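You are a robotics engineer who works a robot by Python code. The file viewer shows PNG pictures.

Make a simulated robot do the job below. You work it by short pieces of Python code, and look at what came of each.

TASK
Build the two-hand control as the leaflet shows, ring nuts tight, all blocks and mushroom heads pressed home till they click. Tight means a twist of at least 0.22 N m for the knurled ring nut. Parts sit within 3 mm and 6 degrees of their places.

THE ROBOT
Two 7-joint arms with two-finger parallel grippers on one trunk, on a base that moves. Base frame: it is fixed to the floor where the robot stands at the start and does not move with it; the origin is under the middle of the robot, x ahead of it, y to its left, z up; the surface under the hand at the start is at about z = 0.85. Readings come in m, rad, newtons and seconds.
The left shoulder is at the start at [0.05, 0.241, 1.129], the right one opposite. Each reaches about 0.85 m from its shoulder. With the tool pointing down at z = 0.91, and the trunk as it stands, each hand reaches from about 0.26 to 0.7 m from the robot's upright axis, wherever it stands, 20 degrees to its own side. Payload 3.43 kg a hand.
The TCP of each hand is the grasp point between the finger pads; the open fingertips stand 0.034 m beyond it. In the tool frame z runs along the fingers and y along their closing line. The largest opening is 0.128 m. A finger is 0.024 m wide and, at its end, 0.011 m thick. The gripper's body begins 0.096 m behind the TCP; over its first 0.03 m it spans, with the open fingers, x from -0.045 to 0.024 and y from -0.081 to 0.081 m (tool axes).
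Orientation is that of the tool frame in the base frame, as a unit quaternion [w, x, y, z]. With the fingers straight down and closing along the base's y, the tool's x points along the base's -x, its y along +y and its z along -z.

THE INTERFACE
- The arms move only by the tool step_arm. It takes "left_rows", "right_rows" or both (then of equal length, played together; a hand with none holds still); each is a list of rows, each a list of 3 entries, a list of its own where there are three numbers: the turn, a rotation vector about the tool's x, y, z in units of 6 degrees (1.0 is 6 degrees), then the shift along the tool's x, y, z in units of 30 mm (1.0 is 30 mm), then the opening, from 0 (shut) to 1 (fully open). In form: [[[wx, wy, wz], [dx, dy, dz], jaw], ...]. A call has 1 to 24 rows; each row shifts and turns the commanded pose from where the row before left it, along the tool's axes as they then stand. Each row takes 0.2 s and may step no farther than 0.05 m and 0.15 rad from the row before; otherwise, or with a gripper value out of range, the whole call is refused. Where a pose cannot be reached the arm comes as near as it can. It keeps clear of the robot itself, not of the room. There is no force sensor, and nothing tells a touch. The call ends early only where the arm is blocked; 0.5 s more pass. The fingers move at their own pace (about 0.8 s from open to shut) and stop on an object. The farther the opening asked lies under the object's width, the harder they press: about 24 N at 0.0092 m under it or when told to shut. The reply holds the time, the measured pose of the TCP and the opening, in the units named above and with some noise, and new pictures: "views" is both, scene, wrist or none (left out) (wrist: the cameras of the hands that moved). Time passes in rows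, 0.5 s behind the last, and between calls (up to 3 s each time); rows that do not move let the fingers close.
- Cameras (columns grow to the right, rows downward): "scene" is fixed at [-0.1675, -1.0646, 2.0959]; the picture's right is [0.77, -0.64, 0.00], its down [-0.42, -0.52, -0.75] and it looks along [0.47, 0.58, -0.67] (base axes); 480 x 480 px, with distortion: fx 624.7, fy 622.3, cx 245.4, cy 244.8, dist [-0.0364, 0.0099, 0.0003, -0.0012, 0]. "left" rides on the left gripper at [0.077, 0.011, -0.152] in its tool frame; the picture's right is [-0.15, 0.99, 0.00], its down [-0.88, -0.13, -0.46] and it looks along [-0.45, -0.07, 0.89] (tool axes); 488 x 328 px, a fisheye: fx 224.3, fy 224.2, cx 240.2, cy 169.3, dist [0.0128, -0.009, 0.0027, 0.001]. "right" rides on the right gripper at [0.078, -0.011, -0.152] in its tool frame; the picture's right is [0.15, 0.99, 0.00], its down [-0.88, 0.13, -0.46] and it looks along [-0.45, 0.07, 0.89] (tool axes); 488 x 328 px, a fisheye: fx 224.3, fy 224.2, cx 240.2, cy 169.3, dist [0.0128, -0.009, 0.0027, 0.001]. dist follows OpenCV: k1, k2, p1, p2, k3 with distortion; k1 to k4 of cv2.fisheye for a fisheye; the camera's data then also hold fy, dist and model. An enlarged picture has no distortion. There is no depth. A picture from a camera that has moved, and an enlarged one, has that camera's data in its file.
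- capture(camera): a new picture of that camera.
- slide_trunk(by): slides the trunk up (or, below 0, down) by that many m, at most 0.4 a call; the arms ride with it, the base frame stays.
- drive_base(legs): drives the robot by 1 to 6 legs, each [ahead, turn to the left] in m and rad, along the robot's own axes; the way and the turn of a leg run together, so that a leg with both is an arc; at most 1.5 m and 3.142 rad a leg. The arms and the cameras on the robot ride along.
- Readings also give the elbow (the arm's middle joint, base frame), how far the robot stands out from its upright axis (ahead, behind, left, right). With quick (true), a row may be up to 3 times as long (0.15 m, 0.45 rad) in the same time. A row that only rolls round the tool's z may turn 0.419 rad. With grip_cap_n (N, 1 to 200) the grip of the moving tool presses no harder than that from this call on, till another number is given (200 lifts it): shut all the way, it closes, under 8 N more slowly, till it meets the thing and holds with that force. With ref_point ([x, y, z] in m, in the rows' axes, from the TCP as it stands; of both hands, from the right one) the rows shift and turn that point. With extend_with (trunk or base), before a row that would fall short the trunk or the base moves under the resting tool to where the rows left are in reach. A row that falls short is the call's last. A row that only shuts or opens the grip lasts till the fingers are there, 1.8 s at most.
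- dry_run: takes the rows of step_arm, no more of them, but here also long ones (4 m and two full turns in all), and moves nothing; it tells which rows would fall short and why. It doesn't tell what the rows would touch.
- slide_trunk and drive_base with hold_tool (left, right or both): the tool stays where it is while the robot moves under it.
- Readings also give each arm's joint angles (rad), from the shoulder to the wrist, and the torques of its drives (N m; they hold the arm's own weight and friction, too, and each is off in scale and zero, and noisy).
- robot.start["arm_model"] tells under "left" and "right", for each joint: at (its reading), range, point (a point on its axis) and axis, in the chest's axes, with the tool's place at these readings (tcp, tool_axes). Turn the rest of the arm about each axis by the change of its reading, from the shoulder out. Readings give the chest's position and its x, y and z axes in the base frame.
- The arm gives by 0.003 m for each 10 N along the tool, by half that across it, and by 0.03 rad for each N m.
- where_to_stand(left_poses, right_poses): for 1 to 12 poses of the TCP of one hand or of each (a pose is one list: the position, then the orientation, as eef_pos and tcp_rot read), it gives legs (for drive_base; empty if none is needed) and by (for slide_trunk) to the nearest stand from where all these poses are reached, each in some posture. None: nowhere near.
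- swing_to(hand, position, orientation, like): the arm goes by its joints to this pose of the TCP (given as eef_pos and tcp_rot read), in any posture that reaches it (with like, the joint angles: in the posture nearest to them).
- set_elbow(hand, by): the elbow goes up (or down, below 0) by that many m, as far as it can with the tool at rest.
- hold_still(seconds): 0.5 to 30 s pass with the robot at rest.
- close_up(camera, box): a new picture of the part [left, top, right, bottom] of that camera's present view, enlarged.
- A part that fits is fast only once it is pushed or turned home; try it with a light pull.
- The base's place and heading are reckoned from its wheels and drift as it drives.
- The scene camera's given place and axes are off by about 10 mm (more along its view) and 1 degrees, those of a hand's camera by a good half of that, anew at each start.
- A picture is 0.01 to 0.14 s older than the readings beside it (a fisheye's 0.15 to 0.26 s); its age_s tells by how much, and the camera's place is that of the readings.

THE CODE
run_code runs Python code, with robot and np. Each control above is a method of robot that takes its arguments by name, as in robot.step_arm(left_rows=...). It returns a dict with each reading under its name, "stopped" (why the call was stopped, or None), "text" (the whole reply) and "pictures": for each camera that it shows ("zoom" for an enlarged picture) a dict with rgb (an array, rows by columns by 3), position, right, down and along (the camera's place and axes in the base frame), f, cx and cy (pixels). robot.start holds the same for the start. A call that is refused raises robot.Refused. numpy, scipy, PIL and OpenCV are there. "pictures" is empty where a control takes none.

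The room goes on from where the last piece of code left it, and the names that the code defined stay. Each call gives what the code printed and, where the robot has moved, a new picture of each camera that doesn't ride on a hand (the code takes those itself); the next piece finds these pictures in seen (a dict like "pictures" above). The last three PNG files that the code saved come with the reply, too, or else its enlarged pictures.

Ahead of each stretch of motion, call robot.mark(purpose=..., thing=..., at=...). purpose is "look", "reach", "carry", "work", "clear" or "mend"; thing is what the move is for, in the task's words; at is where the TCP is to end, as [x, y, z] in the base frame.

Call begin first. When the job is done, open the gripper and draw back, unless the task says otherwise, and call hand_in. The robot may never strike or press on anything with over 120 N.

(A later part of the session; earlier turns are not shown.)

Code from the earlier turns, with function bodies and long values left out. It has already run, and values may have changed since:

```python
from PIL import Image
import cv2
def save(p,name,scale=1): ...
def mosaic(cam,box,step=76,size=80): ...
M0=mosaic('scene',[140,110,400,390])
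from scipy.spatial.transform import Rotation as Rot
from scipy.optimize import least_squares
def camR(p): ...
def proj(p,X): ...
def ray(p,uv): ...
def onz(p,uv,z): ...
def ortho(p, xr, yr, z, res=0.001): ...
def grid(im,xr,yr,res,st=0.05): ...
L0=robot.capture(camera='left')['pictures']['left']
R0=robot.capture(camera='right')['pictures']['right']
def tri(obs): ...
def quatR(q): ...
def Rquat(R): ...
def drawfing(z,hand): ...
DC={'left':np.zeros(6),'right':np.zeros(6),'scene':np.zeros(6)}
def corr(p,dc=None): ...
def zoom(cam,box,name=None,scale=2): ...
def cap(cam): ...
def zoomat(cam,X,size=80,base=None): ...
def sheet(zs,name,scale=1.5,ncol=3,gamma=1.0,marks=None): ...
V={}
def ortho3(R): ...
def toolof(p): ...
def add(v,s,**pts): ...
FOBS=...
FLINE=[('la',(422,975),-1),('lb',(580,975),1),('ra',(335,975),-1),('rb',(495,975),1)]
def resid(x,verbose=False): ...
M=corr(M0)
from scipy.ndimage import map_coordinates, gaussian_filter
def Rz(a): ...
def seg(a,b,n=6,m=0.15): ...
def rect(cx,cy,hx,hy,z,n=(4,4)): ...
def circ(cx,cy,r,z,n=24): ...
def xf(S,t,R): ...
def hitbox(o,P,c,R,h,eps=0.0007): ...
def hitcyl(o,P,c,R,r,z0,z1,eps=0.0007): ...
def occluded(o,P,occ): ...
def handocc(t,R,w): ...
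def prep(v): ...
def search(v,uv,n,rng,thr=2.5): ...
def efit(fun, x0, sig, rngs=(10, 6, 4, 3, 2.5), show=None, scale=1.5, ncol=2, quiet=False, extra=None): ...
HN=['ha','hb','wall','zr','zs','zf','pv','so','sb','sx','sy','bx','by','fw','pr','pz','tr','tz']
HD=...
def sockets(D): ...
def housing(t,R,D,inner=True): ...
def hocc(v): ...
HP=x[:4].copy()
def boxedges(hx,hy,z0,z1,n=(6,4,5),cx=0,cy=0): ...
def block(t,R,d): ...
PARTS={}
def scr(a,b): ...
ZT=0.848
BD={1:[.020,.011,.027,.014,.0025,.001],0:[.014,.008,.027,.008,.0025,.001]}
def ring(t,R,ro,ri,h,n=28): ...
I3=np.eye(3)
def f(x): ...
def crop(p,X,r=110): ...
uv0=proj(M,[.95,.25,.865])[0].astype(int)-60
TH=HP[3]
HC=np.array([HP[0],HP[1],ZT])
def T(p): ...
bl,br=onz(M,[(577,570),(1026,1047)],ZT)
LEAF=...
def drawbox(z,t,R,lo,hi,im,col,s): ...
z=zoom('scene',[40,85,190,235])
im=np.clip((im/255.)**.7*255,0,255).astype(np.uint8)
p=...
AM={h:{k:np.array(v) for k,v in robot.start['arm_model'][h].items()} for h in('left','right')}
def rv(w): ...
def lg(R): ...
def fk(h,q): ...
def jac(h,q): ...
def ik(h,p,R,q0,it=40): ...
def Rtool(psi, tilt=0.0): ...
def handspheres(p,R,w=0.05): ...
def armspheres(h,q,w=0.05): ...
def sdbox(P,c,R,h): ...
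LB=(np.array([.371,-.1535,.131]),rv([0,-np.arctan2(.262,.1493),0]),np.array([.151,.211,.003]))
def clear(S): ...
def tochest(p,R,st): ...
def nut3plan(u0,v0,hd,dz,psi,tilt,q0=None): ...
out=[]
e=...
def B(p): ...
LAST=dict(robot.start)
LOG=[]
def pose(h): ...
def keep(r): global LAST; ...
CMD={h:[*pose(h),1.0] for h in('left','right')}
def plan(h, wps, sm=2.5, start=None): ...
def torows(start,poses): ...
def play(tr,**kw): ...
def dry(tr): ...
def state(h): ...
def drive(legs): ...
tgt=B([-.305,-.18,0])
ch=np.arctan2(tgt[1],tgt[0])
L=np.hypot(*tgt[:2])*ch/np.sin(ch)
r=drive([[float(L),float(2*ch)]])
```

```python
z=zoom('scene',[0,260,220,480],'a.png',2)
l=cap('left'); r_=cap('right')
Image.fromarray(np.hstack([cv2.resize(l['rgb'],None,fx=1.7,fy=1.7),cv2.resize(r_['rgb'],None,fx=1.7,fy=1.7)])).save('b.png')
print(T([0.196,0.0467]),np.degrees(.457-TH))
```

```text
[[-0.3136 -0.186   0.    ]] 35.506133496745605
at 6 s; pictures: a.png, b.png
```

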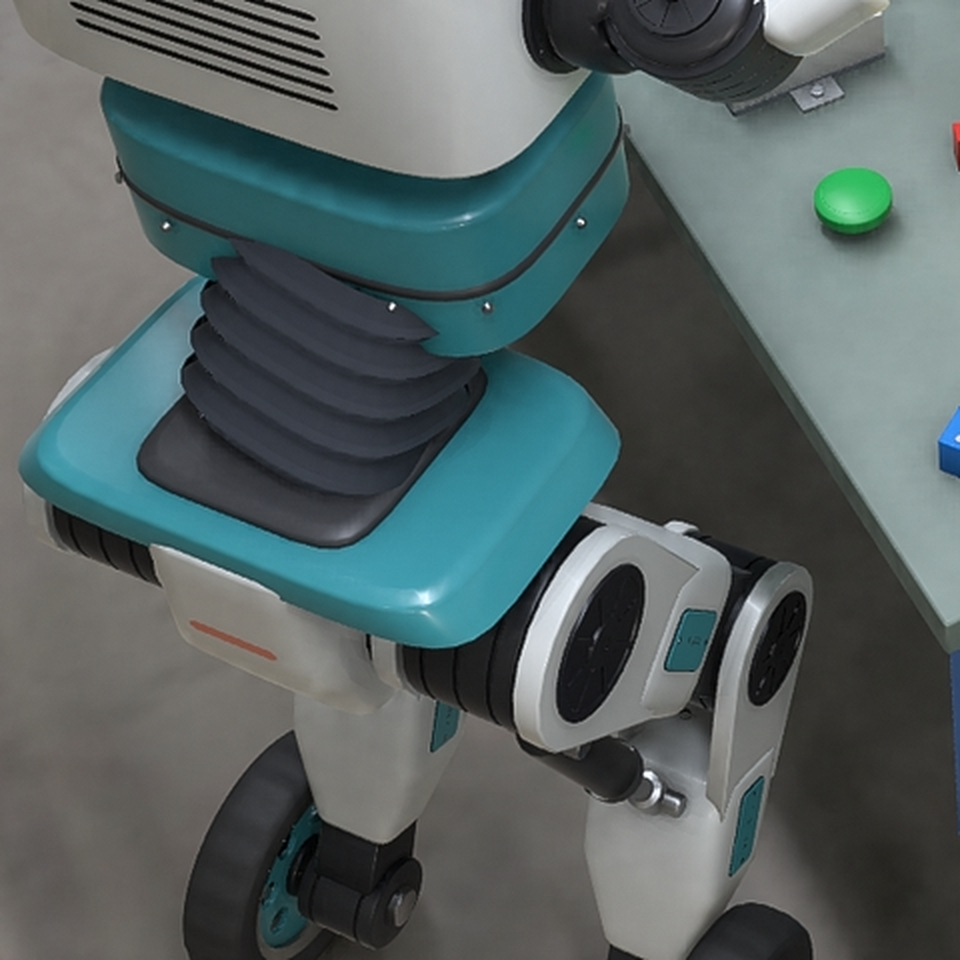

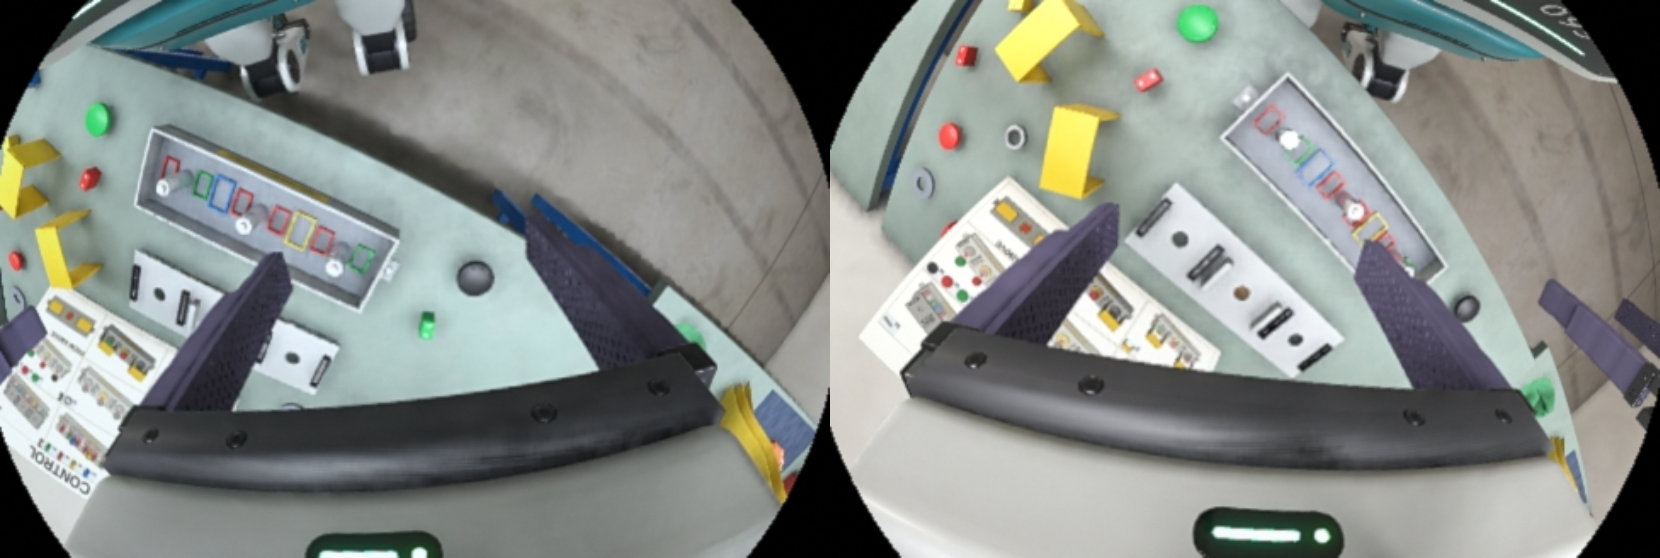

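```python
OD={0:np.zeros(3),1:np.zeros(3)}; ST=1
def od(st,o=None):
    o=OD[st] if o is None else o; R=Rz(o[2]); return R,HC+[o[0],o[1],0]-R@HC
def corr(p,dc=None,o=None):
    if dc is None: dc=DC[p['cam']]
    q={k:v for k,v in p.items() if k!='g'}; R=camR(p); R2=R@rv(dc[:3]); t=p['position']+R@dc[3:]
    if p['cam']!='scene':
        Ro,to=od(p.get('st',0),o); R2=Ro@R2; t=Ro@t+to
    q['position']=t; q['right'],q['down'],q['along']=R2.T; return q
def toolw(p,o=None):
    t,R=toolof(p); Ro,to=od(p.get('st',0),o); return Ro@t+to,Ro@R
def tag(z,cam):
    z['cam']=cam; z['st']=ST
    if cam!='scene': z['w']=LAST[cam+'_grip_width']
    return z
def zoom(cam,box,name=None,scale=2):
    z=tag(robot.close_up(camera=cam,box=[float(b) for b in box])['pictures']['zoom'],cam)
    if name: save(z,name,scale)
    return z
def cap(cam): return tag(robot.capture(camera=cam)['pictures'][cam],cam)
def hocc(v):
    if v['cam']=='scene': return []
    t,R=toolw(v); return handocc(t,R,v.get('w',0.128))
def tiles(cam,pts,size=80):
    b=cap(cam); return [zoomat(cam,B(p),size,b) for p in pts]
S1={'lh':tiles('left',[(0,-.1,.03),(0,0,.03),(0,.11,.03)]),'rh':tiles('right',[(0,-.11,.03),(0,0,.03)]),'rl':tiles('right',[(.19,-.1,.02),(.19,0,.02),(.19,.1,.02)]),'ll':tiles('left',[(.19,-.1,.02),(.19,.12,.02)]),
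    'rg':tiles('right',[(.17,-.29,.05),(.09,-.41,.05)]),'rp':tiles('right',[(.27,-.44,.01),(.02,-.28,.01)]),'lp':tiles('left',[(0,.27,.01),(.02,-.28,.01)])}
ims=[]
xr=(.62,.84); yr=(-.06,.36); res=.0003
acc=None
for z in S1['rl']:
    o=ortho(corr(z),xr,yr,ZT+.0145,res); acc=o if acc is None else np.where(acc.sum(2,keepdims=True)>150,acc,o)
Image.fromarray(acc).save('a.png')
sheet(S1['rg']+S1['rp'][:1]+S1['lp'][:1]+S1['ll'],'b.png',1.1,3)
```

```text
at 6 s; pictures: a.png, b.png
```

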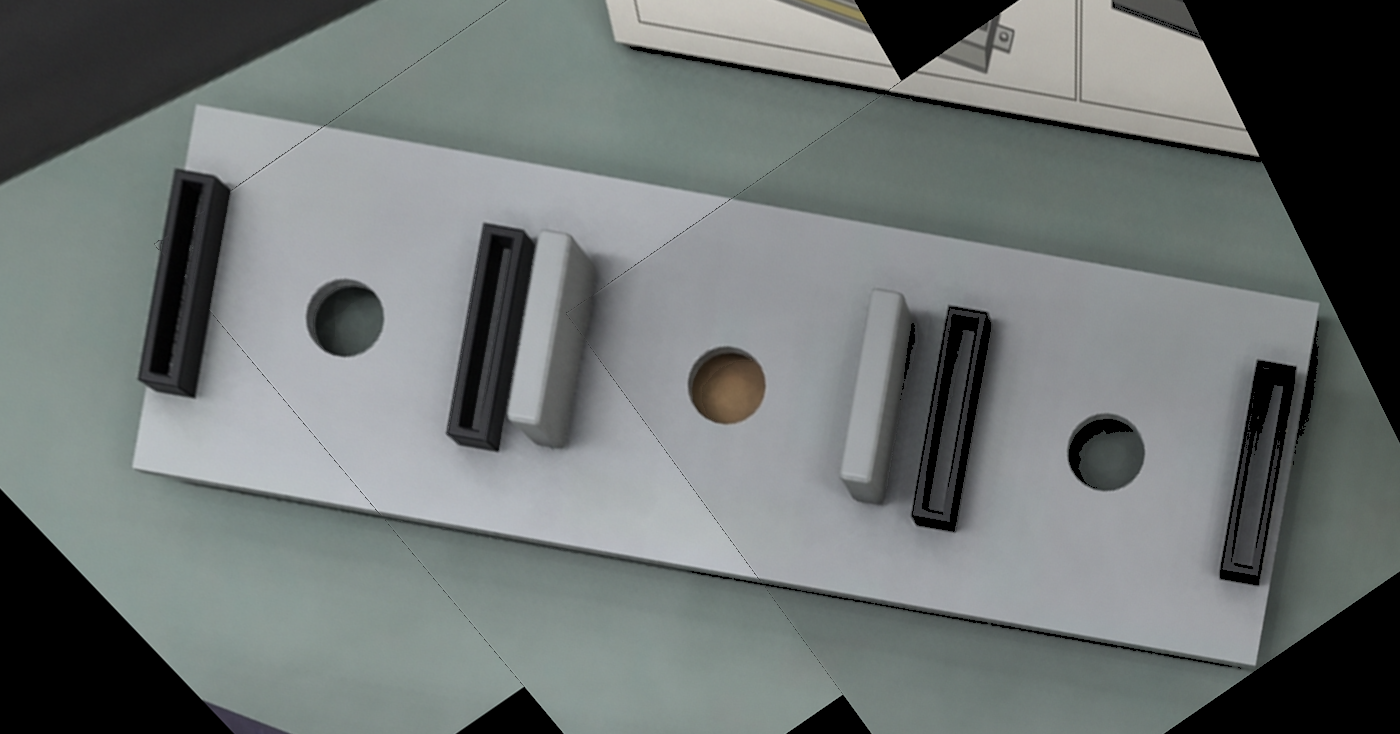

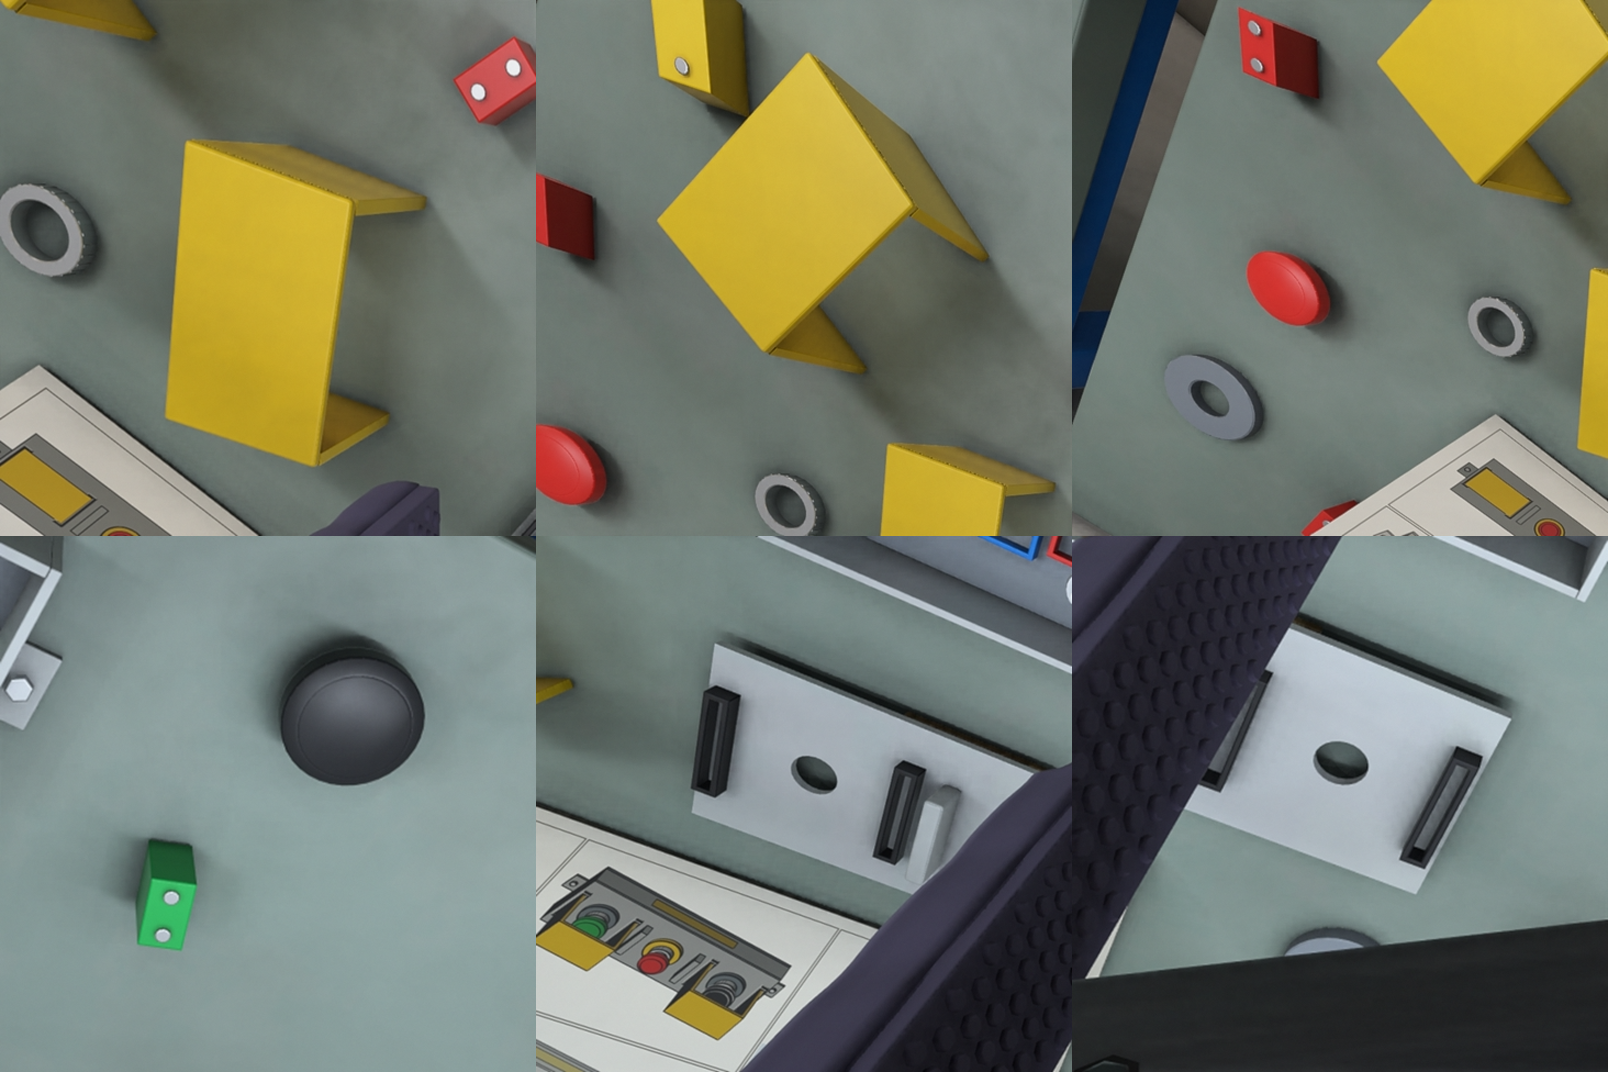

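```python
LN=['la','lb','lt','hr','pv','gs','qx','qy','qw','qz','fv','fx','fy','fz']
LD=dict(la=.055,lb=.17,lt=.004,hr=.0115,pv=.115,gs=.0465,qx=.031,qy=.0057,qw=.0025,qz=.010,fv=.048,fx=.028,fy=.005,fz=.02)
def lid(t,R,D,holes=True,fins=True):  # origin: middle of its top face
    S=[rect(0,0,D['la'],D['lb'],0,(8,24))]; occ=[('b',t+R@[0,0,-D['lt']/2-.0003],R,(D['la'],D['lb'],D['lt']/2))]
    for v in(-D['pv'],0,D['pv']):
        if holes: S.append(circ(0,v,D['hr'],0,16))
    for s in(-1,1):
        for g in(-1,1):
            v=s*D['pv']+g*D['gs']; S+=[boxedges(D['qx'],D['qy'],0,D['qz'],(6,2,2),0,v),rect(0,v,D['qx']-D['qw'],D['qy']-D['qw'],D['qz'],(6,1))]
            occ.append(('b',t+R@[0,v,D['qz']/2],R,(D['qx'],D['qy'],D['qz']/2)))
        if fins: S.append(rect(0,s*D['fv'],D['fx']-.0006,D['fy']-.0006,D['fz']-.0006,(5,2)))
        occ.append(('b',t+R@[0,s*D['fv'],D['fz']/2],R,(D['fx']-.0005,D['fy']-.0005,D['fz']/2-.0003)))
    return xf(np.vstack(S),t,R),occ
def guard(t,R,d):  # long axis x; origin under its middle
    hx,hy,h,th=d; S=[rect(0,0,hx,hy,h,(10,6))]; occ=[('b',t+R@[0,0,h-th/2],R,(hx,hy,th/2))]
    for s in(-1,1):
        S+=[seg((s*hx,-hy,0),(s*hx,hy,0),6),seg((s*(hx-th),-hy,0),(s*(hx-th),hy,0),6)]
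        for g in(-1,1): S+=[seg((s*hx,g*hy,0),(s*hx,g*hy,h),8),seg((s*(hx-th),g*hy,0),(s*(hx-th),g*hy,h-th),8)]
        occ.append(('b',t+R@[s*(hx-th/2),0,h/2],R,(th/2,hy,h/2)))
    return xf(np.vstack(S),t,R),occ
# odometry of this stand from the housing
HD.update(ha=.0552,hb=.1706); 
vs=S1['lh']+S1['rh']
def f(x):
    S,occ=housing(np.array([HP[0],HP[1],HP[2]]),Rz(HP[3]),HD); return [(v,corr(v,o=x),S,occ+hocc(v)) for v in vs]
OD[1]=efit(f,OD[1],[.003,.003,.01],rngs=(14,10,6,4,3)); print(OD[1])
vs=S1['rl']+S1['ll']+[M0]
c=corr(S1['rl'][1]); lp=np.array([.84-385*.0003,.36-727*.0003])
def f(x):
    S,occ=lid(x[:3],Rz(x[3]),dict(zip(LN,x[4:]))); return [(v,corr(v),S,occ+hocc(v)) for v in vs]
def f2(x): return f(x)[:3]
x=efit(f2,[*lp,ZT+.0145,np.radians(-10.1)]+[LD[k] for k in LN],[.003,.003,0,.01]+[.001]*len(LN),rngs=(5,3,2))
x=efit(f,x,[.003,.003,.002,.01]+[.001]*len(LN),rngs=(5,3,2)); LP=x[:4].copy(); LD.update({k:float(a) for k,a in zip(LN,x[4:])}); print(LP,{k:round(a,5) for k,a in LD.items()})
GD=[.0485,.028,.083,.004]
for nm,cs,v in(('guard1',[(615,951),(717,997),(833,877),(734,831)],S1['rg'][0]),('guard2',[(590,1122),(634,1213),(845,1162),(802,1074)],S1['rg'][1])):
    c=onz(M,cs,ZT+.083); a=(c[0]+c[1])/2; b=(c[2]+c[3])/2
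    def f(x):
        S,occ=guard(np.array([x[0],x[1],ZT]),Rz(x[2]),x[3:]); return [(w,corr(w),S,occ) for w in(v,M0)]
    x=efit(f,scr(a,b)+GD,[.002,.002,.03,.001,.001,.002,.001],rngs=(8,5,3,2)); print(nm,x); PARTS[nm]=x[:3].copy()
```

```text
fit n [136, 156, 110, 188, 183] med [0.79, 0.93, 1.1, 0.61, 0.58] in [0.6, 0.54, 0.46, 0.68, 0.64]
[ 0.0009  0.004  -0.0032]
fit n [122, 119, 87] med [0.31, 0.32, 0.38] in [0.93, 0.9, 0.8]
fit n [129, 121, 82, 62, 46, 110] med [0.43, 0.23, 0.25, 0.42, 0.34, 0.5] in [0.82, 0.89, 0.93, 0.94, 0.93, 0.83]
[ 0.7255  0.1433  0.861  -0.177 ] {'la': 0.05559, 'lb': 0.1725, 'lt': 0.004, 'hr': 0.01015, 'pv': 0.11583, 'gs': 0.04711, 'qx': 0.03155, 'qy': 0.00584, 'qw': 0.00258, 'qz': 0.00798, 'fv': 0.049, 'fx': 0.02809, 'fy': 0.00494, 'fz': 0.01784}
fit n [59, 77] med [0.37, 0.26] in [0.88, 0.95]
guard1 [ 0.6603 -0.1351  0.2551  0.0464  0.0286  0.0832  0.0003]
fit n [37, 80] med [0.28, 0.29] in [1.0, 0.93]
guard2 [ 0.5641 -0.2414 -0.4037  0.0483  0.0283  0.0851  0.005 ]
at 6 s; pictures: none, as the robot has not moved
```

```python
import time
def nfit(fun,par,extra=None,**kw):
    ks=list(par); val=[np.atleast_1d(np.array(par[k][0],float)) for k in ks]; sg=[np.broadcast_to(np.array(par[k][1],float),v.shape) for k,v in zip(ks,val)]
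    ix=np.cumsum([0]+[len(v) for v in val]); un=lambda x:{k:x[ix[i]:ix[i+1]] for i,k in enumerate(ks)}
    x=efit(lambda x:fun(un(x)),np.concatenate(val),np.concatenate(sg),extra=(lambda x:extra(un(x))) if extra else None,**kw)
    nfit.sd=un(efit.sd); return un(x)
def fingres(dcs,fp):
    fw,fo,ft=fp; r=[]
    for v,uv,X in FOBS:
        t,R=toolof(V[v]); X=np.array(X)+[np.sign(X[0])*fw,np.sign(X[1])*fo,ft]
        r+=list((proj(corr(V[v],dcs[V[v]['cam']]),t+R@X)[0]-((np.array(uv)+.5)/2-.5))/0.7)
    for v,uv,sy in FLINE:
        t,R=toolof(V[v]); a,b=proj(corr(V[v],dcs[V[v]['cam']]),[t+R@np.array([-.012-fw,sy*(.064+fo),zz]) for zz in(.034,-.02)])
        d=(b-a)/np.linalg.norm(b-a); q=(np.array(uv)+.5)/2-.5-a; r.append((d[0]*q[1]-d[1]*q[0])/3)
    return np.array(r)
FP=np.array([-.0005,.0005,-.0001]); GD=[.0483,.0283,.085,.005]
PARTS['guard1'][:2]+=[-.001,0]
LD.update(la=.055,lb=.17,hr=.0115,pv=.115,gs=.0465,qx=.031,qy=.0057,qz=.009,fz=.019,fv=.0485)
VIEWS=[(V['l_h1'],['H']),(V['l_h2'],['H']),(V['l_h3'],['H']),(V['rb'],['H']),(V['r_g1'],['H','green1']),(V['ra'],['blue']),(V['l_blue'],['blue']),(V['l_yel'],['yellow']),(V['r_red2'],['yellow','red2']),(V['r_red1'],['red1','guard2']),
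  (M0,['L','blue','yellow','red1','red2','guard1','guard2','nut1','gring2','red3','red4','yring','gring1','nut2','nut3'])]+[(v,['H']) for v in S1['lh']+S1['rh']]+[(v,['L']) for v in S1['rl']+S1['ll']]+[(S1['rg'][0],['guard1','red1','nut1']),(S1['rg'][1],['guard2']),(S1['rp'][0],['red2','nut1','gring2']),(S1['rp'][1],['red1']),(S1['lp'][0],['green1']),(S1['lp'][1],['red1'])]
RD={'ring':[.027,.0114,.0067],'nut':[.0168,.0113,.0107]}
HZ=['zr','zs','pz','tz']; HD.update(ha=.055,hb=.17,wall=.004,pv=.115,so=.027,sb=.0575,sx=.017,sy=.011,bx=.023,by=.014,fw=.0025,zf=.0055)
for k in HZ: HD[k]-=.0025
def objs(p,need):
    zt=p['zt'][0]; O={}
    for k in need:
        a=p[k]; t=np.array([a[0],a[1],zt])
        if k=='H': O[k]=housing(t,Rz(a[2]),dict(HD,**dict(zip(HN,p['hd']))))
        elif k=='L': O[k]=lid(t+[0,0,a[3]],Rz(a[2]),dict(zip(LN,p['ld'])))
        elif k[:5]=='guard': O[k]=guard(t,Rz(a[2]),p['gd'])
        elif 'ring' in k: O[k]=ring(t,I3,*p['rd'])
        elif 'nut' in k: O[k]=ring(t,I3,*p['nd'])
        else: O[k]=block(t,Rz(a[2]),BD[k in('blue','yellow')])
    return O
WP=dict(H=np.array([HP[0],HP[1],HP[3]]),L=np.array([LP[0],LP[1],LP[3],.0145]))
def gfit(VIEWS,rngs=(4,3,2),pert=(.0005,.0003)):
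    global ZT,FP,GD
    need=sorted({k for v,o in VIEWS for k in o}); par={c:(DC[c],[.004]*3+[.004]*3) for c in DC}
    par.update(zt=(ZT,.003),fp=(FP,.0004),hd=([HD[k] for k in HN],[.002 if k in HZ else .00005 if k!='zf' else 0 for k in HN]),ld=([LD[k] for k in LN],[.00005 if k in('la','lb','pv') else 0 if k=='lt' else .001 for k in LN]),gd=(GD,.001),rd=(RD['ring'],.0005),nd=(RD['nut'],.0005))
    for k in need:
        a=WP[k] if k in WP else PARTS[k]; par[k]=(a,[.003,.003,.03,.002][:len(a)])
    for s in {v.get('st',0) for v,o in VIEWS if v['cam']!='scene'}-{0}: par['od%d'%s]=(OD[s],[.003,.003,.01])
    key=lambda v:v['cam']+str(tuple(np.r_[v['position'],v['right']]))
    for v,o in VIEWS:
        if v['cam']!='scene': par[key(v)]=(np.zeros(6),[pert[0]]*3+[pert[1]]*3)
    def f(p):
        O=objs(p,need); out=[]
        for v,o in VIEWS:
            c=corr(v,p[v['cam']]+p.get(key(v),0),p.get('od%d'%v.get('st',0),np.zeros(3)))
            out.append((v,c,np.vstack([O[k][0] for k in o]),sum([O[k][1] for k in o],[])+v.setdefault('ho',hocc(v))))
        return out
    p=nfit(f,par,extra=lambda p:fingres(p,p['fp']),rngs=rngs)
    for c in DC: DC[c]=p[c].copy(); print(c,p[c],nfit.sd[c])
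    ZT=float(p['zt'][0]); FP=p['fp']; GD=list(p['gd']); RD['ring']=list(p['rd']); RD['nut']=list(p['nd']); HD.update(zip(HN,map(float,p['hd']))); LD.update(zip(LN,map(float,p['ld'])))
    for k in need: (WP if k in WP else PARTS)[k]=p[k].copy()
    for k in p:
        if k[:2]=='od': OD[int(k[2:])]=p[k].copy(); print(k,p[k])
        if '(' in k: print(k[:5],(p[k]*1e3).round(2))
    print('zt',ZT,nfit.sd['zt'],'fp',FP,'H',WP['H'],'fing',fingres(p,FP).round(1)); return p
t0=time.time(); p=gfit(VIEWS); print(time.time()-t0)
print({k:round(a,5) for k,a in HD.items()},{k:round(a,5) for k,a in LD.items()},p['gd'],p['rd'],p['nd'],WP['L'])
```

```text
fit n [166, 253, 195, 32, 45, 57, 59, 59, 81, 100, 982, 215, 237, 180, 193, 176, 119, 123, 74, 95, 48, 89, 22, 59, 13, 17, 20] med [0.26, 0.19, 0.16, 0.21, 0.12, 0.18, 0.14, 0.37, 0.44, 0.26, 0.25, 0.2, 0.18, 0.22, 0.53, 0.36, 0.28, 0.37, 0.23, 0.69, 0.25, 0.43, 0.67, 0.8, 0.48, 0.28, 0.43] in [1.0, 1.0, 1.0, 1.0, 0.98, 1.0, 0.92, 0.86, 0.81, 0.91, 0.95, 1.0, 0.99, 0.98, 0.89, 0.86, 0.97, 0.97, 0.95, 0.8, 0.94, 0.79, 0.55, 0.63, 0.69, 0.76, 0.85]
left [-0.0074  0.0036  0.0013  0.0018  0.0006  0.0045] [0.0008 0.0006 0.0006 0.0002 0.0002 0.0009]
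right [-0.0088 -0.0058 -0.0009 -0.0012  0.0079  0.007 ] [0.0008 0.0006 0.0006 0.0001 0.0003 0.0009]
scene [ 0.0041  0.0039  0.0027 -0.0008 -0.0017  0.0115] [0.0007 0.0008 0.0007 0.0014 0.0013 0.0014]
od1 [-0.0002  0.0041  0.0069]
left( [ 0.09  0.12  0.96 -0.11 -0.21  0.7 ]
right [-0.2   0.06 -0.48  0.02  0.17 -0.36]
left( [-0.35 -0.25 -1.28 -0.03  0.73 -0.46]
right [ 0.48  0.05  0.67  0.16 -0.56  0.18]
zt 0.8475000081986894 [0.0009] fp [-0.0005  0.0002 -0.0001] H [ 0.5348  0.1786 -0.1637] fing [ 0.2 -0.9 -0.4 -0.3 -0.  -0.   0.6  0.7  1.   0.8 -1.   0.2 -0.3 -0.3 -0.1 -0.2 -0.8 -0.  -0.2  0.7]
245.9441204071045
{'ha': 0.055, 'hb': 0.16999, 'wall': 0.00391, 'zr': 0.03957, 'zs': 0.01202, 'zf': 0.0055, 'pv': 0.11499, 'so': 0.02701, 'sb': 0.05748, 'sx': 0.017, 'sy': 0.01099, 'bx': 0.02299, 'by': 0.01399, 'fw': 0.00249, 'pr': 0.0098, 'pz': 0.06445, 'tr': 0.00503, 'tz': 0.07181} {'la': 0.05507, 'lb': 0.17001, 'lt': 0.004, 'hr': 0.01115, 'pv': 0.11502, 'gs': 0.04683, 'qx': 0.03125, 'qy': 0.00566, 'qw': 0.00238, 'qz': 0.00825, 'fv': 0.04945, 'fx': 0.02802, 'fy': 0.00589, 'fz': 0.01897} [0.0485 0.028  0.0839 0.0047] [0.0269 0.0114 0.0067] [0.017  0.0113 0.0104] [ 0.7227  0.1454 -0.1678  0.0149]
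at 6 s; pictures: none, as the robot has not moved
```

```python
import os; print(os.cpu_count())
def camR(p):
    R=np.array([p['right'],p['down'],p['along']],float).T
    return 1.5*R-0.5*R@R.T@R
def Hobj(a=None,z=None):
    a=WP['H'] if a is None else a; return housing(np.array([a[0],a[1],ZT if z is None else z]),Rz(a[2]),HD)
def Lobj(a=None):
    a=WP['L'] if a is None else a; return lid(np.array([a[0],a[1],ZT+a[3]]),Rz(a[2]),LD)
Hs=Hobj(); Ls=Lobj()
def f(x): return [(v,corr(v,DC['right']+x),O[0],O[1]+hocc(v)) for v,O in [(S1['rh'][0],Hs),(S1['rh'][1],Hs),(S1['rl'][0],Ls),(S1['rl'][1],Ls)]]
t0=time.time(); x=efit(f,np.zeros(6),[.005]*6,rngs=(4,3,2),show='a.png',scale=1.6); print(x,time.time()-t0)
```

```text
2
fit n [199, 226, 123, 130] med [0.48, 0.49, 0.32, 0.47] in [0.8, 0.8, 0.9, 0.97]
[ 0.0025  0.0004 -0.0001  0.0001  0.0005 -0.0003] 3.4123730659484863
at 6 s; pictures: a.png
```

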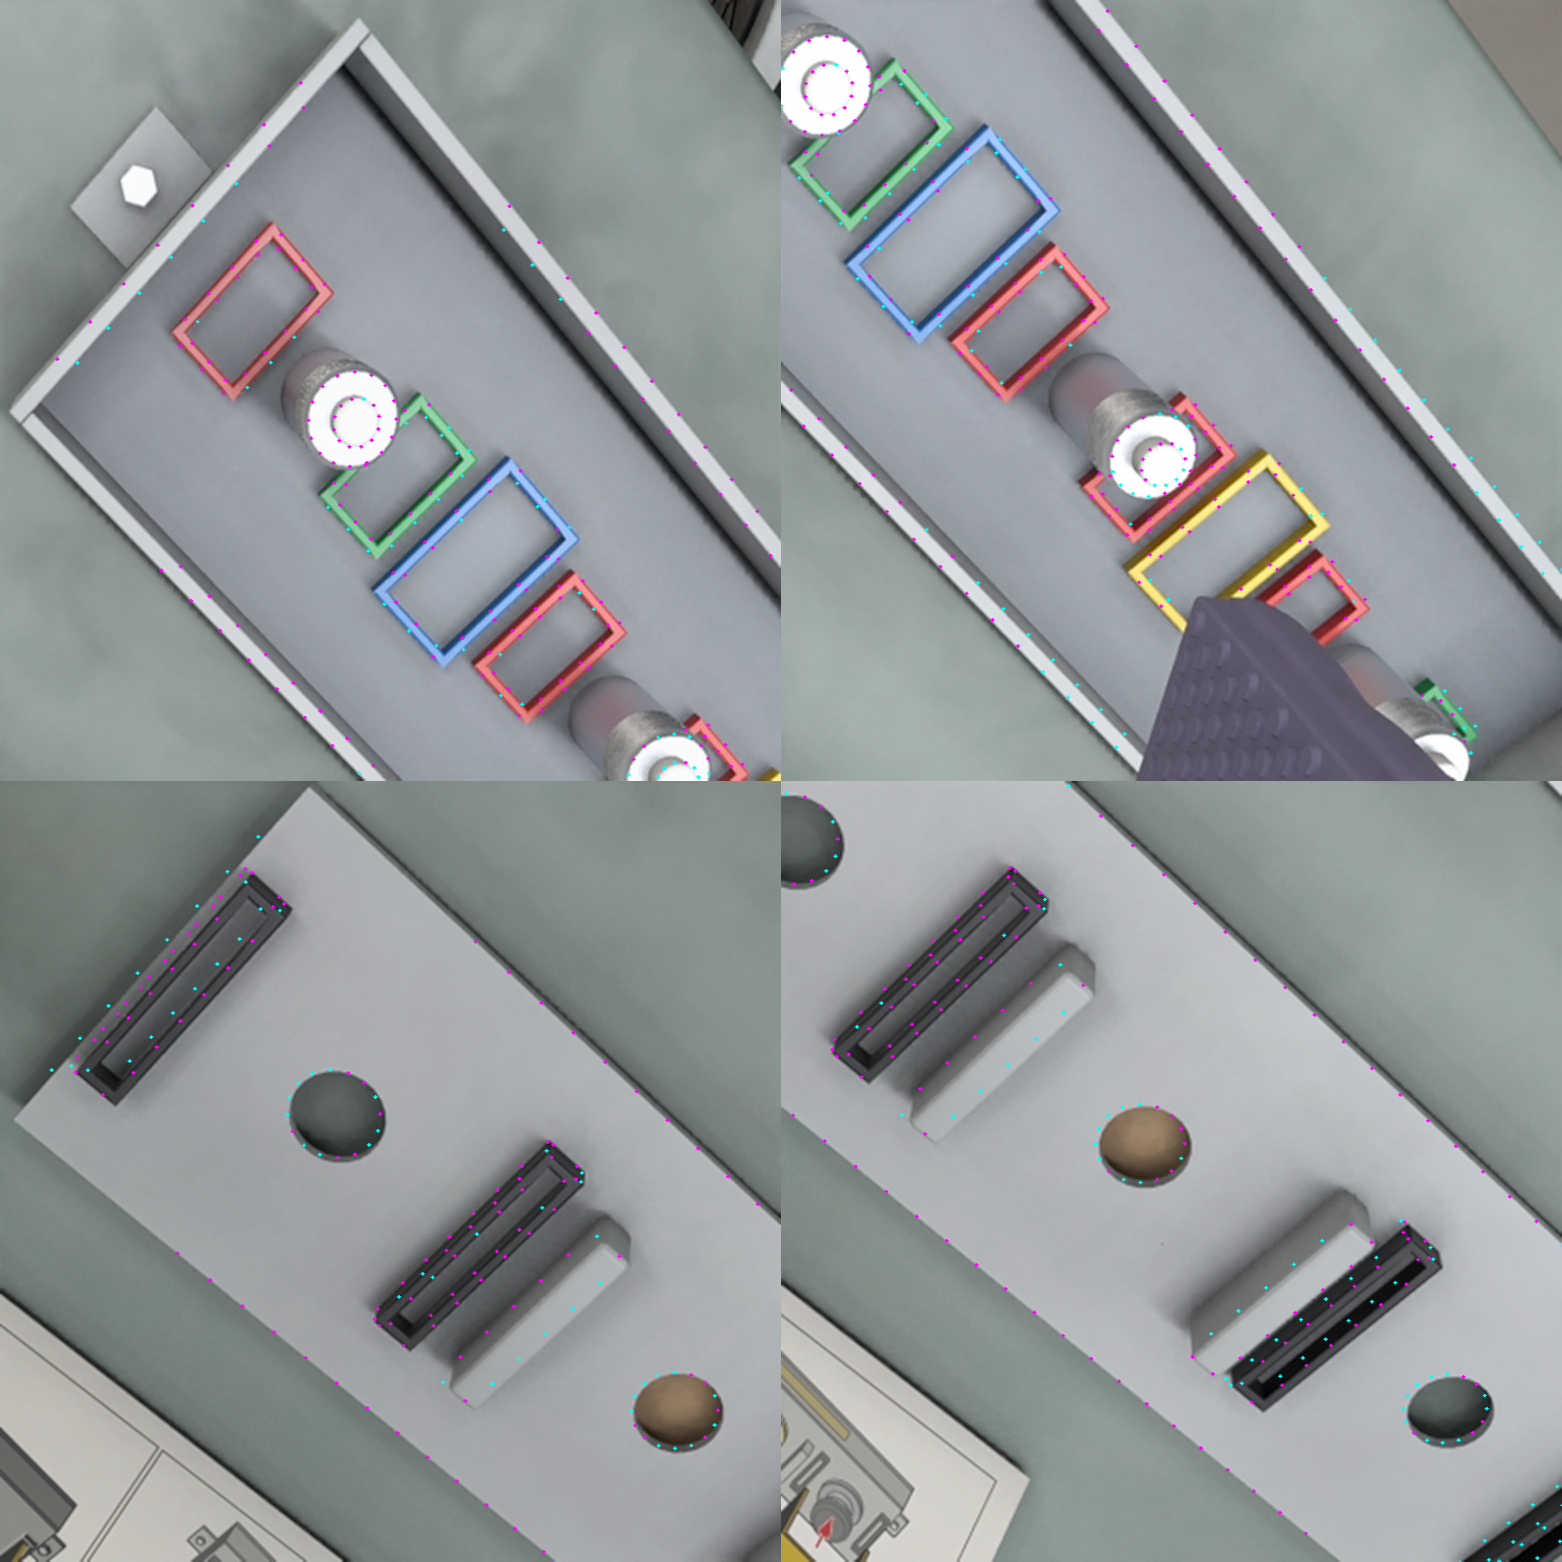

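```python
def grads(v):
    if 'gx' not in v:
        g=prep(v); v['gx']=np.array([cv2.Sobel(c,cv2.CV_32F,1,0,ksize=3)/8 for c in g]); v['gy']=np.array([cv2.Sobel(c,cv2.CV_32F,0,1,ksize=3)/8 for c in g])
    return v['gx'],v['gy']
def bestshift(v,uv,n,R):
    gx,gy=grads(v); H,W=gx.shape[1:]; s=np.arange(-R,R+1); sc=np.zeros((len(s),len(s))); st=max(1,len(uv)//250)
    for (u,w),nn in zip(uv[::st],n[::st]):
        iu=np.clip(int(round(u))+s,0,W-1); iv=np.clip(int(round(w))+s,0,H-1); ix=np.ix_(range(3),iv,iu)
        a=np.sqrt(((gx[ix]*nn[0]+gy[ix]*nn[1])**2).mean(0)); b=np.sqrt(((-gx[ix]*nn[1]+gy[ix]*nn[0])**2).mean(0))
        sc+=np.sqrt(np.clip(a-b,0,20))
    sc=gaussian_filter(sc,.6); i,j=np.unravel_index(sc.argmax(),sc.shape); return np.array([s[j],s[i]],float)
def efit(fun,x0,sig,rngs=(4,3,2),shift=(),show=None,scale=1.5,ncol=2,quiet=False,extra=None):
    x0=np.array(x0,float); x=x0.copy(); sig=np.array(sig,float); fr=sig>0
    for sh,rng in [(a,3) for a in shift]+[(0,a) for a in rngs]:
        D=[]
        for v,c,S,occ in fun(x):
            uv=proj(c,S[:,:3]); t=proj(c,S[:,:3]+1e-4*S[:,3:])-uv; t/=np.linalg.norm(t,axis=1)[:,None]+1e-12; n=np.c_[-t[:,1],t[:,0]]
            H,W=v['rgb'].shape[:2]; idx=np.where((uv[:,0]>5)&(uv[:,0]<W-6)&(uv[:,1]>5)&(uv[:,1]<H-6))[0]
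            if len(idx): idx=idx[~occluded(c['position'],S[idx,:3],occ)]
            if len(idx):
                if sh: uv=uv+bestshift(v,uv[idx],n[idx],sh)
                o,ok=search(v,uv[idx],n[idx],rng); idx=idx[ok]; D.append((idx,uv[idx]+o[ok,None]*n[idx],n[idx]))
            else: D.append((idx,np.zeros((0,2)),np.zeros((0,2))))
        def res(y,data=False):
            xx=x0.copy(); xx[fr]+=y*sig[fr]
            r=[((proj(c,S[i,:3])-q)*n).sum(1) if len(i) else np.zeros(0) for (v,c,S,occ),(i,q,n) in zip(fun(xx),D)]
            if data: return r
            r=np.concatenate(r); fs=max(0.5,rng/5,sh/2); r=np.sign(r)*fs*np.sqrt(np.log1p((r/fs)**2))
            return np.r_[r,y,extra(xx) if extra else []]
        so=least_squares(res,(x-x0)[fr]/sig[fr],max_nfev=8,ftol=1e-4); x=x0.copy(); x[fr]+=so.x*sig[fr]
    r=res(so.x,True); sd=np.zeros(len(x)); sd[fr]=np.sqrt(np.diag(np.linalg.inv(so.jac.T@so.jac)))*sig[fr]
    if not quiet: print('fit',' '.join('%d:%.2f/%d%%'%(len(a),np.median(abs(a)),100*(abs(a)<1).mean()) if len(a) else '-' for a in r))
    F=fun(x); efit.D=[(v,S[i[abs(rr)<1.2],:3],q[abs(rr)<1.2],n[abs(rr)<1.2]) for (v,c,S,occ),(i,q,n),rr in zip(F,D,r)]
    if show:
        ims=[]
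        for (v,c,S,occ),(i,q,n),rr in zip(F,D,r):
            im=cv2.resize(v['rgb'],None,fx=scale,fy=scale,interpolation=cv2.INTER_CUBIC); im=np.clip((im/255.)**.8*255,0,255).astype(np.uint8)
            uv=proj(c,S[:,:3]); vis=~occluded(c['position'],S[:,:3],occ); good=np.zeros(len(S),bool); good[i[abs(rr)<1]]=True
            for p,g,vv in zip(uv,good,vis):
                if vv and abs(p).max()<3000: cv2.circle(im,tuple(int(round(((a+.5)*scale-.5)*8)) for a in p),10,(255,0,255) if g else (0,255,255),-1,cv2.LINE_AA,3)
            ims.append(im)
        h=max(i.shape[0] for i in ims); w=max(i.shape[1] for i in ims); ncol=min(ncol,len(ims))
        ims=[np.pad(i,((0,h-i.shape[0]),(0,w-i.shape[1]),(0,0))) for i in ims]
        while len(ims)%ncol: ims.append(ims[0]*0)
        Image.fromarray(np.vstack([np.hstack(ims[i:i+ncol]) for i in range(0,len(ims),ncol)])).save(show)
    efit.sd=sd; efit.r=r
    return x
def corr(p,dc=None,o=None):
    if dc is None: dc=DC[p['cam']]
    q={k:p[k] for k in('f','cx','cy','fy','dist','model','cam','rgb') if k in p}; R=camR(p); R2=R@rv(dc[:3]); t=p['position']+R@dc[3:]
    if p['cam']!='scene':
        Ro,to=od(p.get('st',0),o); R2=Ro@R2; t=Ro@t+to
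    q['position']=t; q['right'],q['down'],q['along']=R2.T; return q
def freecam(vs,O,sg=(.006,.003),**kw):
    ho=[hocc(v) for v in vs]
    return efit(lambda x:[(v,corr(v,DC[v['cam']]+x),O[0],O[1]+o) for v,o in zip(vs,ho)],np.zeros(6),[sg[0]]*3+[sg[1]]*3,shift=(14,6,4),**kw)
GH=[[V['l_h1'],V['l_h2'],V['l_h3']],S1['lh'],S1['rh']]; GL=[S1['rl'],S1['ll'],[M0]]
XH=[freecam(g,Hobj()) for g in GH]; XL=[freecam(g,Lobj()) for g in GL]; print(np.array(XH+XL)*1e3)
```

```text
fit 167:0.22/98% 253:0.16/100% 195:0.16/99%
fit 220:0.15/98% 235:0.16/100% 179:0.20/97%
fit 200:0.49/92% 269:0.23/93%
fit 137:0.63/70% 126:0.23/90% 85:0.35/95%
fit 91:0.21/96% 86:0.24/82%
fit 258:0.31/83%
[[-1.1808 -1.1764  1.925   0.5992 -0.8924  0.7528]
 [-0.2353  2.1153 -2.2205 -0.8665  0.6662 -1.1908]
 [-5.5279 -1.016  -5.9614  1.6331 -2.6988 -0.5642]
 [ 6.3362 -3.2452  0.6921  1.1096  1.9108  0.0182]
 [ 3.1753 -3.2241  2.2481  0.7619  2.7465 -0.7379]
 [-0.5436  0.7883  6.7892 -0.2254  1.2776 -0.2059]]
at 6 s; pictures: none, as the robot has not moved
```

```python
def dimfit(G,X,build,names,D,sg,**kw):
    par={i:(x,[.006]*3+[.003]*3) for i,x in enumerate(X)}; par['d']=([D[k] for k in names],sg); ho={id(v):hocc(v) for g in G for v in g}; cache={}
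    def f(p):
        k=p['d'].tobytes()
        if k not in cache: cache[k]=build(dict(D,**dict(zip(names,p['d']))))
        O=cache[k]; return [(v,corr(v,DC[v['cam']]+p[i]),O[0],O[1]+ho[id(v)]) for i,g in enumerate(G) for v in g]
    p=nfit(f,par,**kw); print({k:round(float(a),5) for k,a in zip(names,p['d'])}); return [p[i] for i in range(len(G))],dict(zip(names,map(float,p['d'])))
XH,d=dimfit(GH,XH,lambda D:housing(np.array([*WP['H'][:2],ZT]),Rz(WP['H'][2]),D),HN,HD,[0 if k in('pv','zf','zs') else .001 for k in HN],rngs=(4,3,3,2)); HD.update(d)
LD.update(hr=.0115,fy=.005,fv=.0485,fz=.02,qz=.009)
XL,d=dimfit(GL,XL,lambda D:lid(np.array([*WP['L'][:2],ZT+WP['L'][3]]),Rz(WP['L'][2]),D),LN,LD,[0 if k in('pv','lt') else .001 for k in LN],rngs=(5,4,3,3,2),show='a.png',ncol=3,scale=1.2) if False else dimfit(GL[:2],XL[:2],lambda D:lid(np.array([*WP['L'][:2],ZT+WP['L'][3]]),Rz(WP['L'][2]),D),LN,LD,[0 if k in('pv','lt') else .001 for k in LN],rngs=(5,4,3,3,2),show='a.png',ncol=3,scale=1.2)
LD.update(d); print(np.array(XH+XL)*1e3)
```

```text
fit 168:0.22/99% 254:0.17/100% 195:0.16/99% 221:0.15/98% 236:0.13/99% 179:0.13/99% 200:0.42/92% 271:0.23/93%
{'ha': 0.05491, 'hb': 0.16993, 'wall': 0.00375, 'zr': 0.0396, 'zs': 0.01202, 'zf': 0.0055, 'pv': 0.11499, 'so': 0.02701, 'sb': 0.05747, 'sx': 0.01699, 'sy': 0.01099, 'bx': 0.02297, 'by': 0.01398, 'fw': 0.00247, 'pr': 0.00979, 'pz': 0.06451, 'tr': 0.00499, 'tz': 0.07183}
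fit 162:0.25/98% 198:0.27/90% 159:0.18/95% 120:0.21/95% 85:0.15/89%
{'la': 0.05505, 'lb': 0.17008, 'lt': 0.004, 'hr': 0.0115, 'pv': 0.11502, 'gs': 0.04604, 'qx': 0.03128, 'qy': 0.00588, 'qw': 0.0027, 'qz': 0.00839, 'fv': 0.04826, 'fx': 0.02836, 'fy': 0.00516, 'fz': 0.01955}
[[-0.9026 -1.319   1.9399  0.6674 -0.746   0.705 ]
 [ 0.1858  2.5364 -2.076  -1.0511  0.8901 -1.2784]
 [-6.2891 -1.6225 -6.3999  1.9691 -2.9786 -0.7705]
 [ 0.2708 -0.3332 -0.027  -0.6986 -1.586   0.8934]
 [ 1.2863 -1.3036  1.7735 -1.1955  1.7594  0.5241]]
at 6 s; pictures: a.png
```

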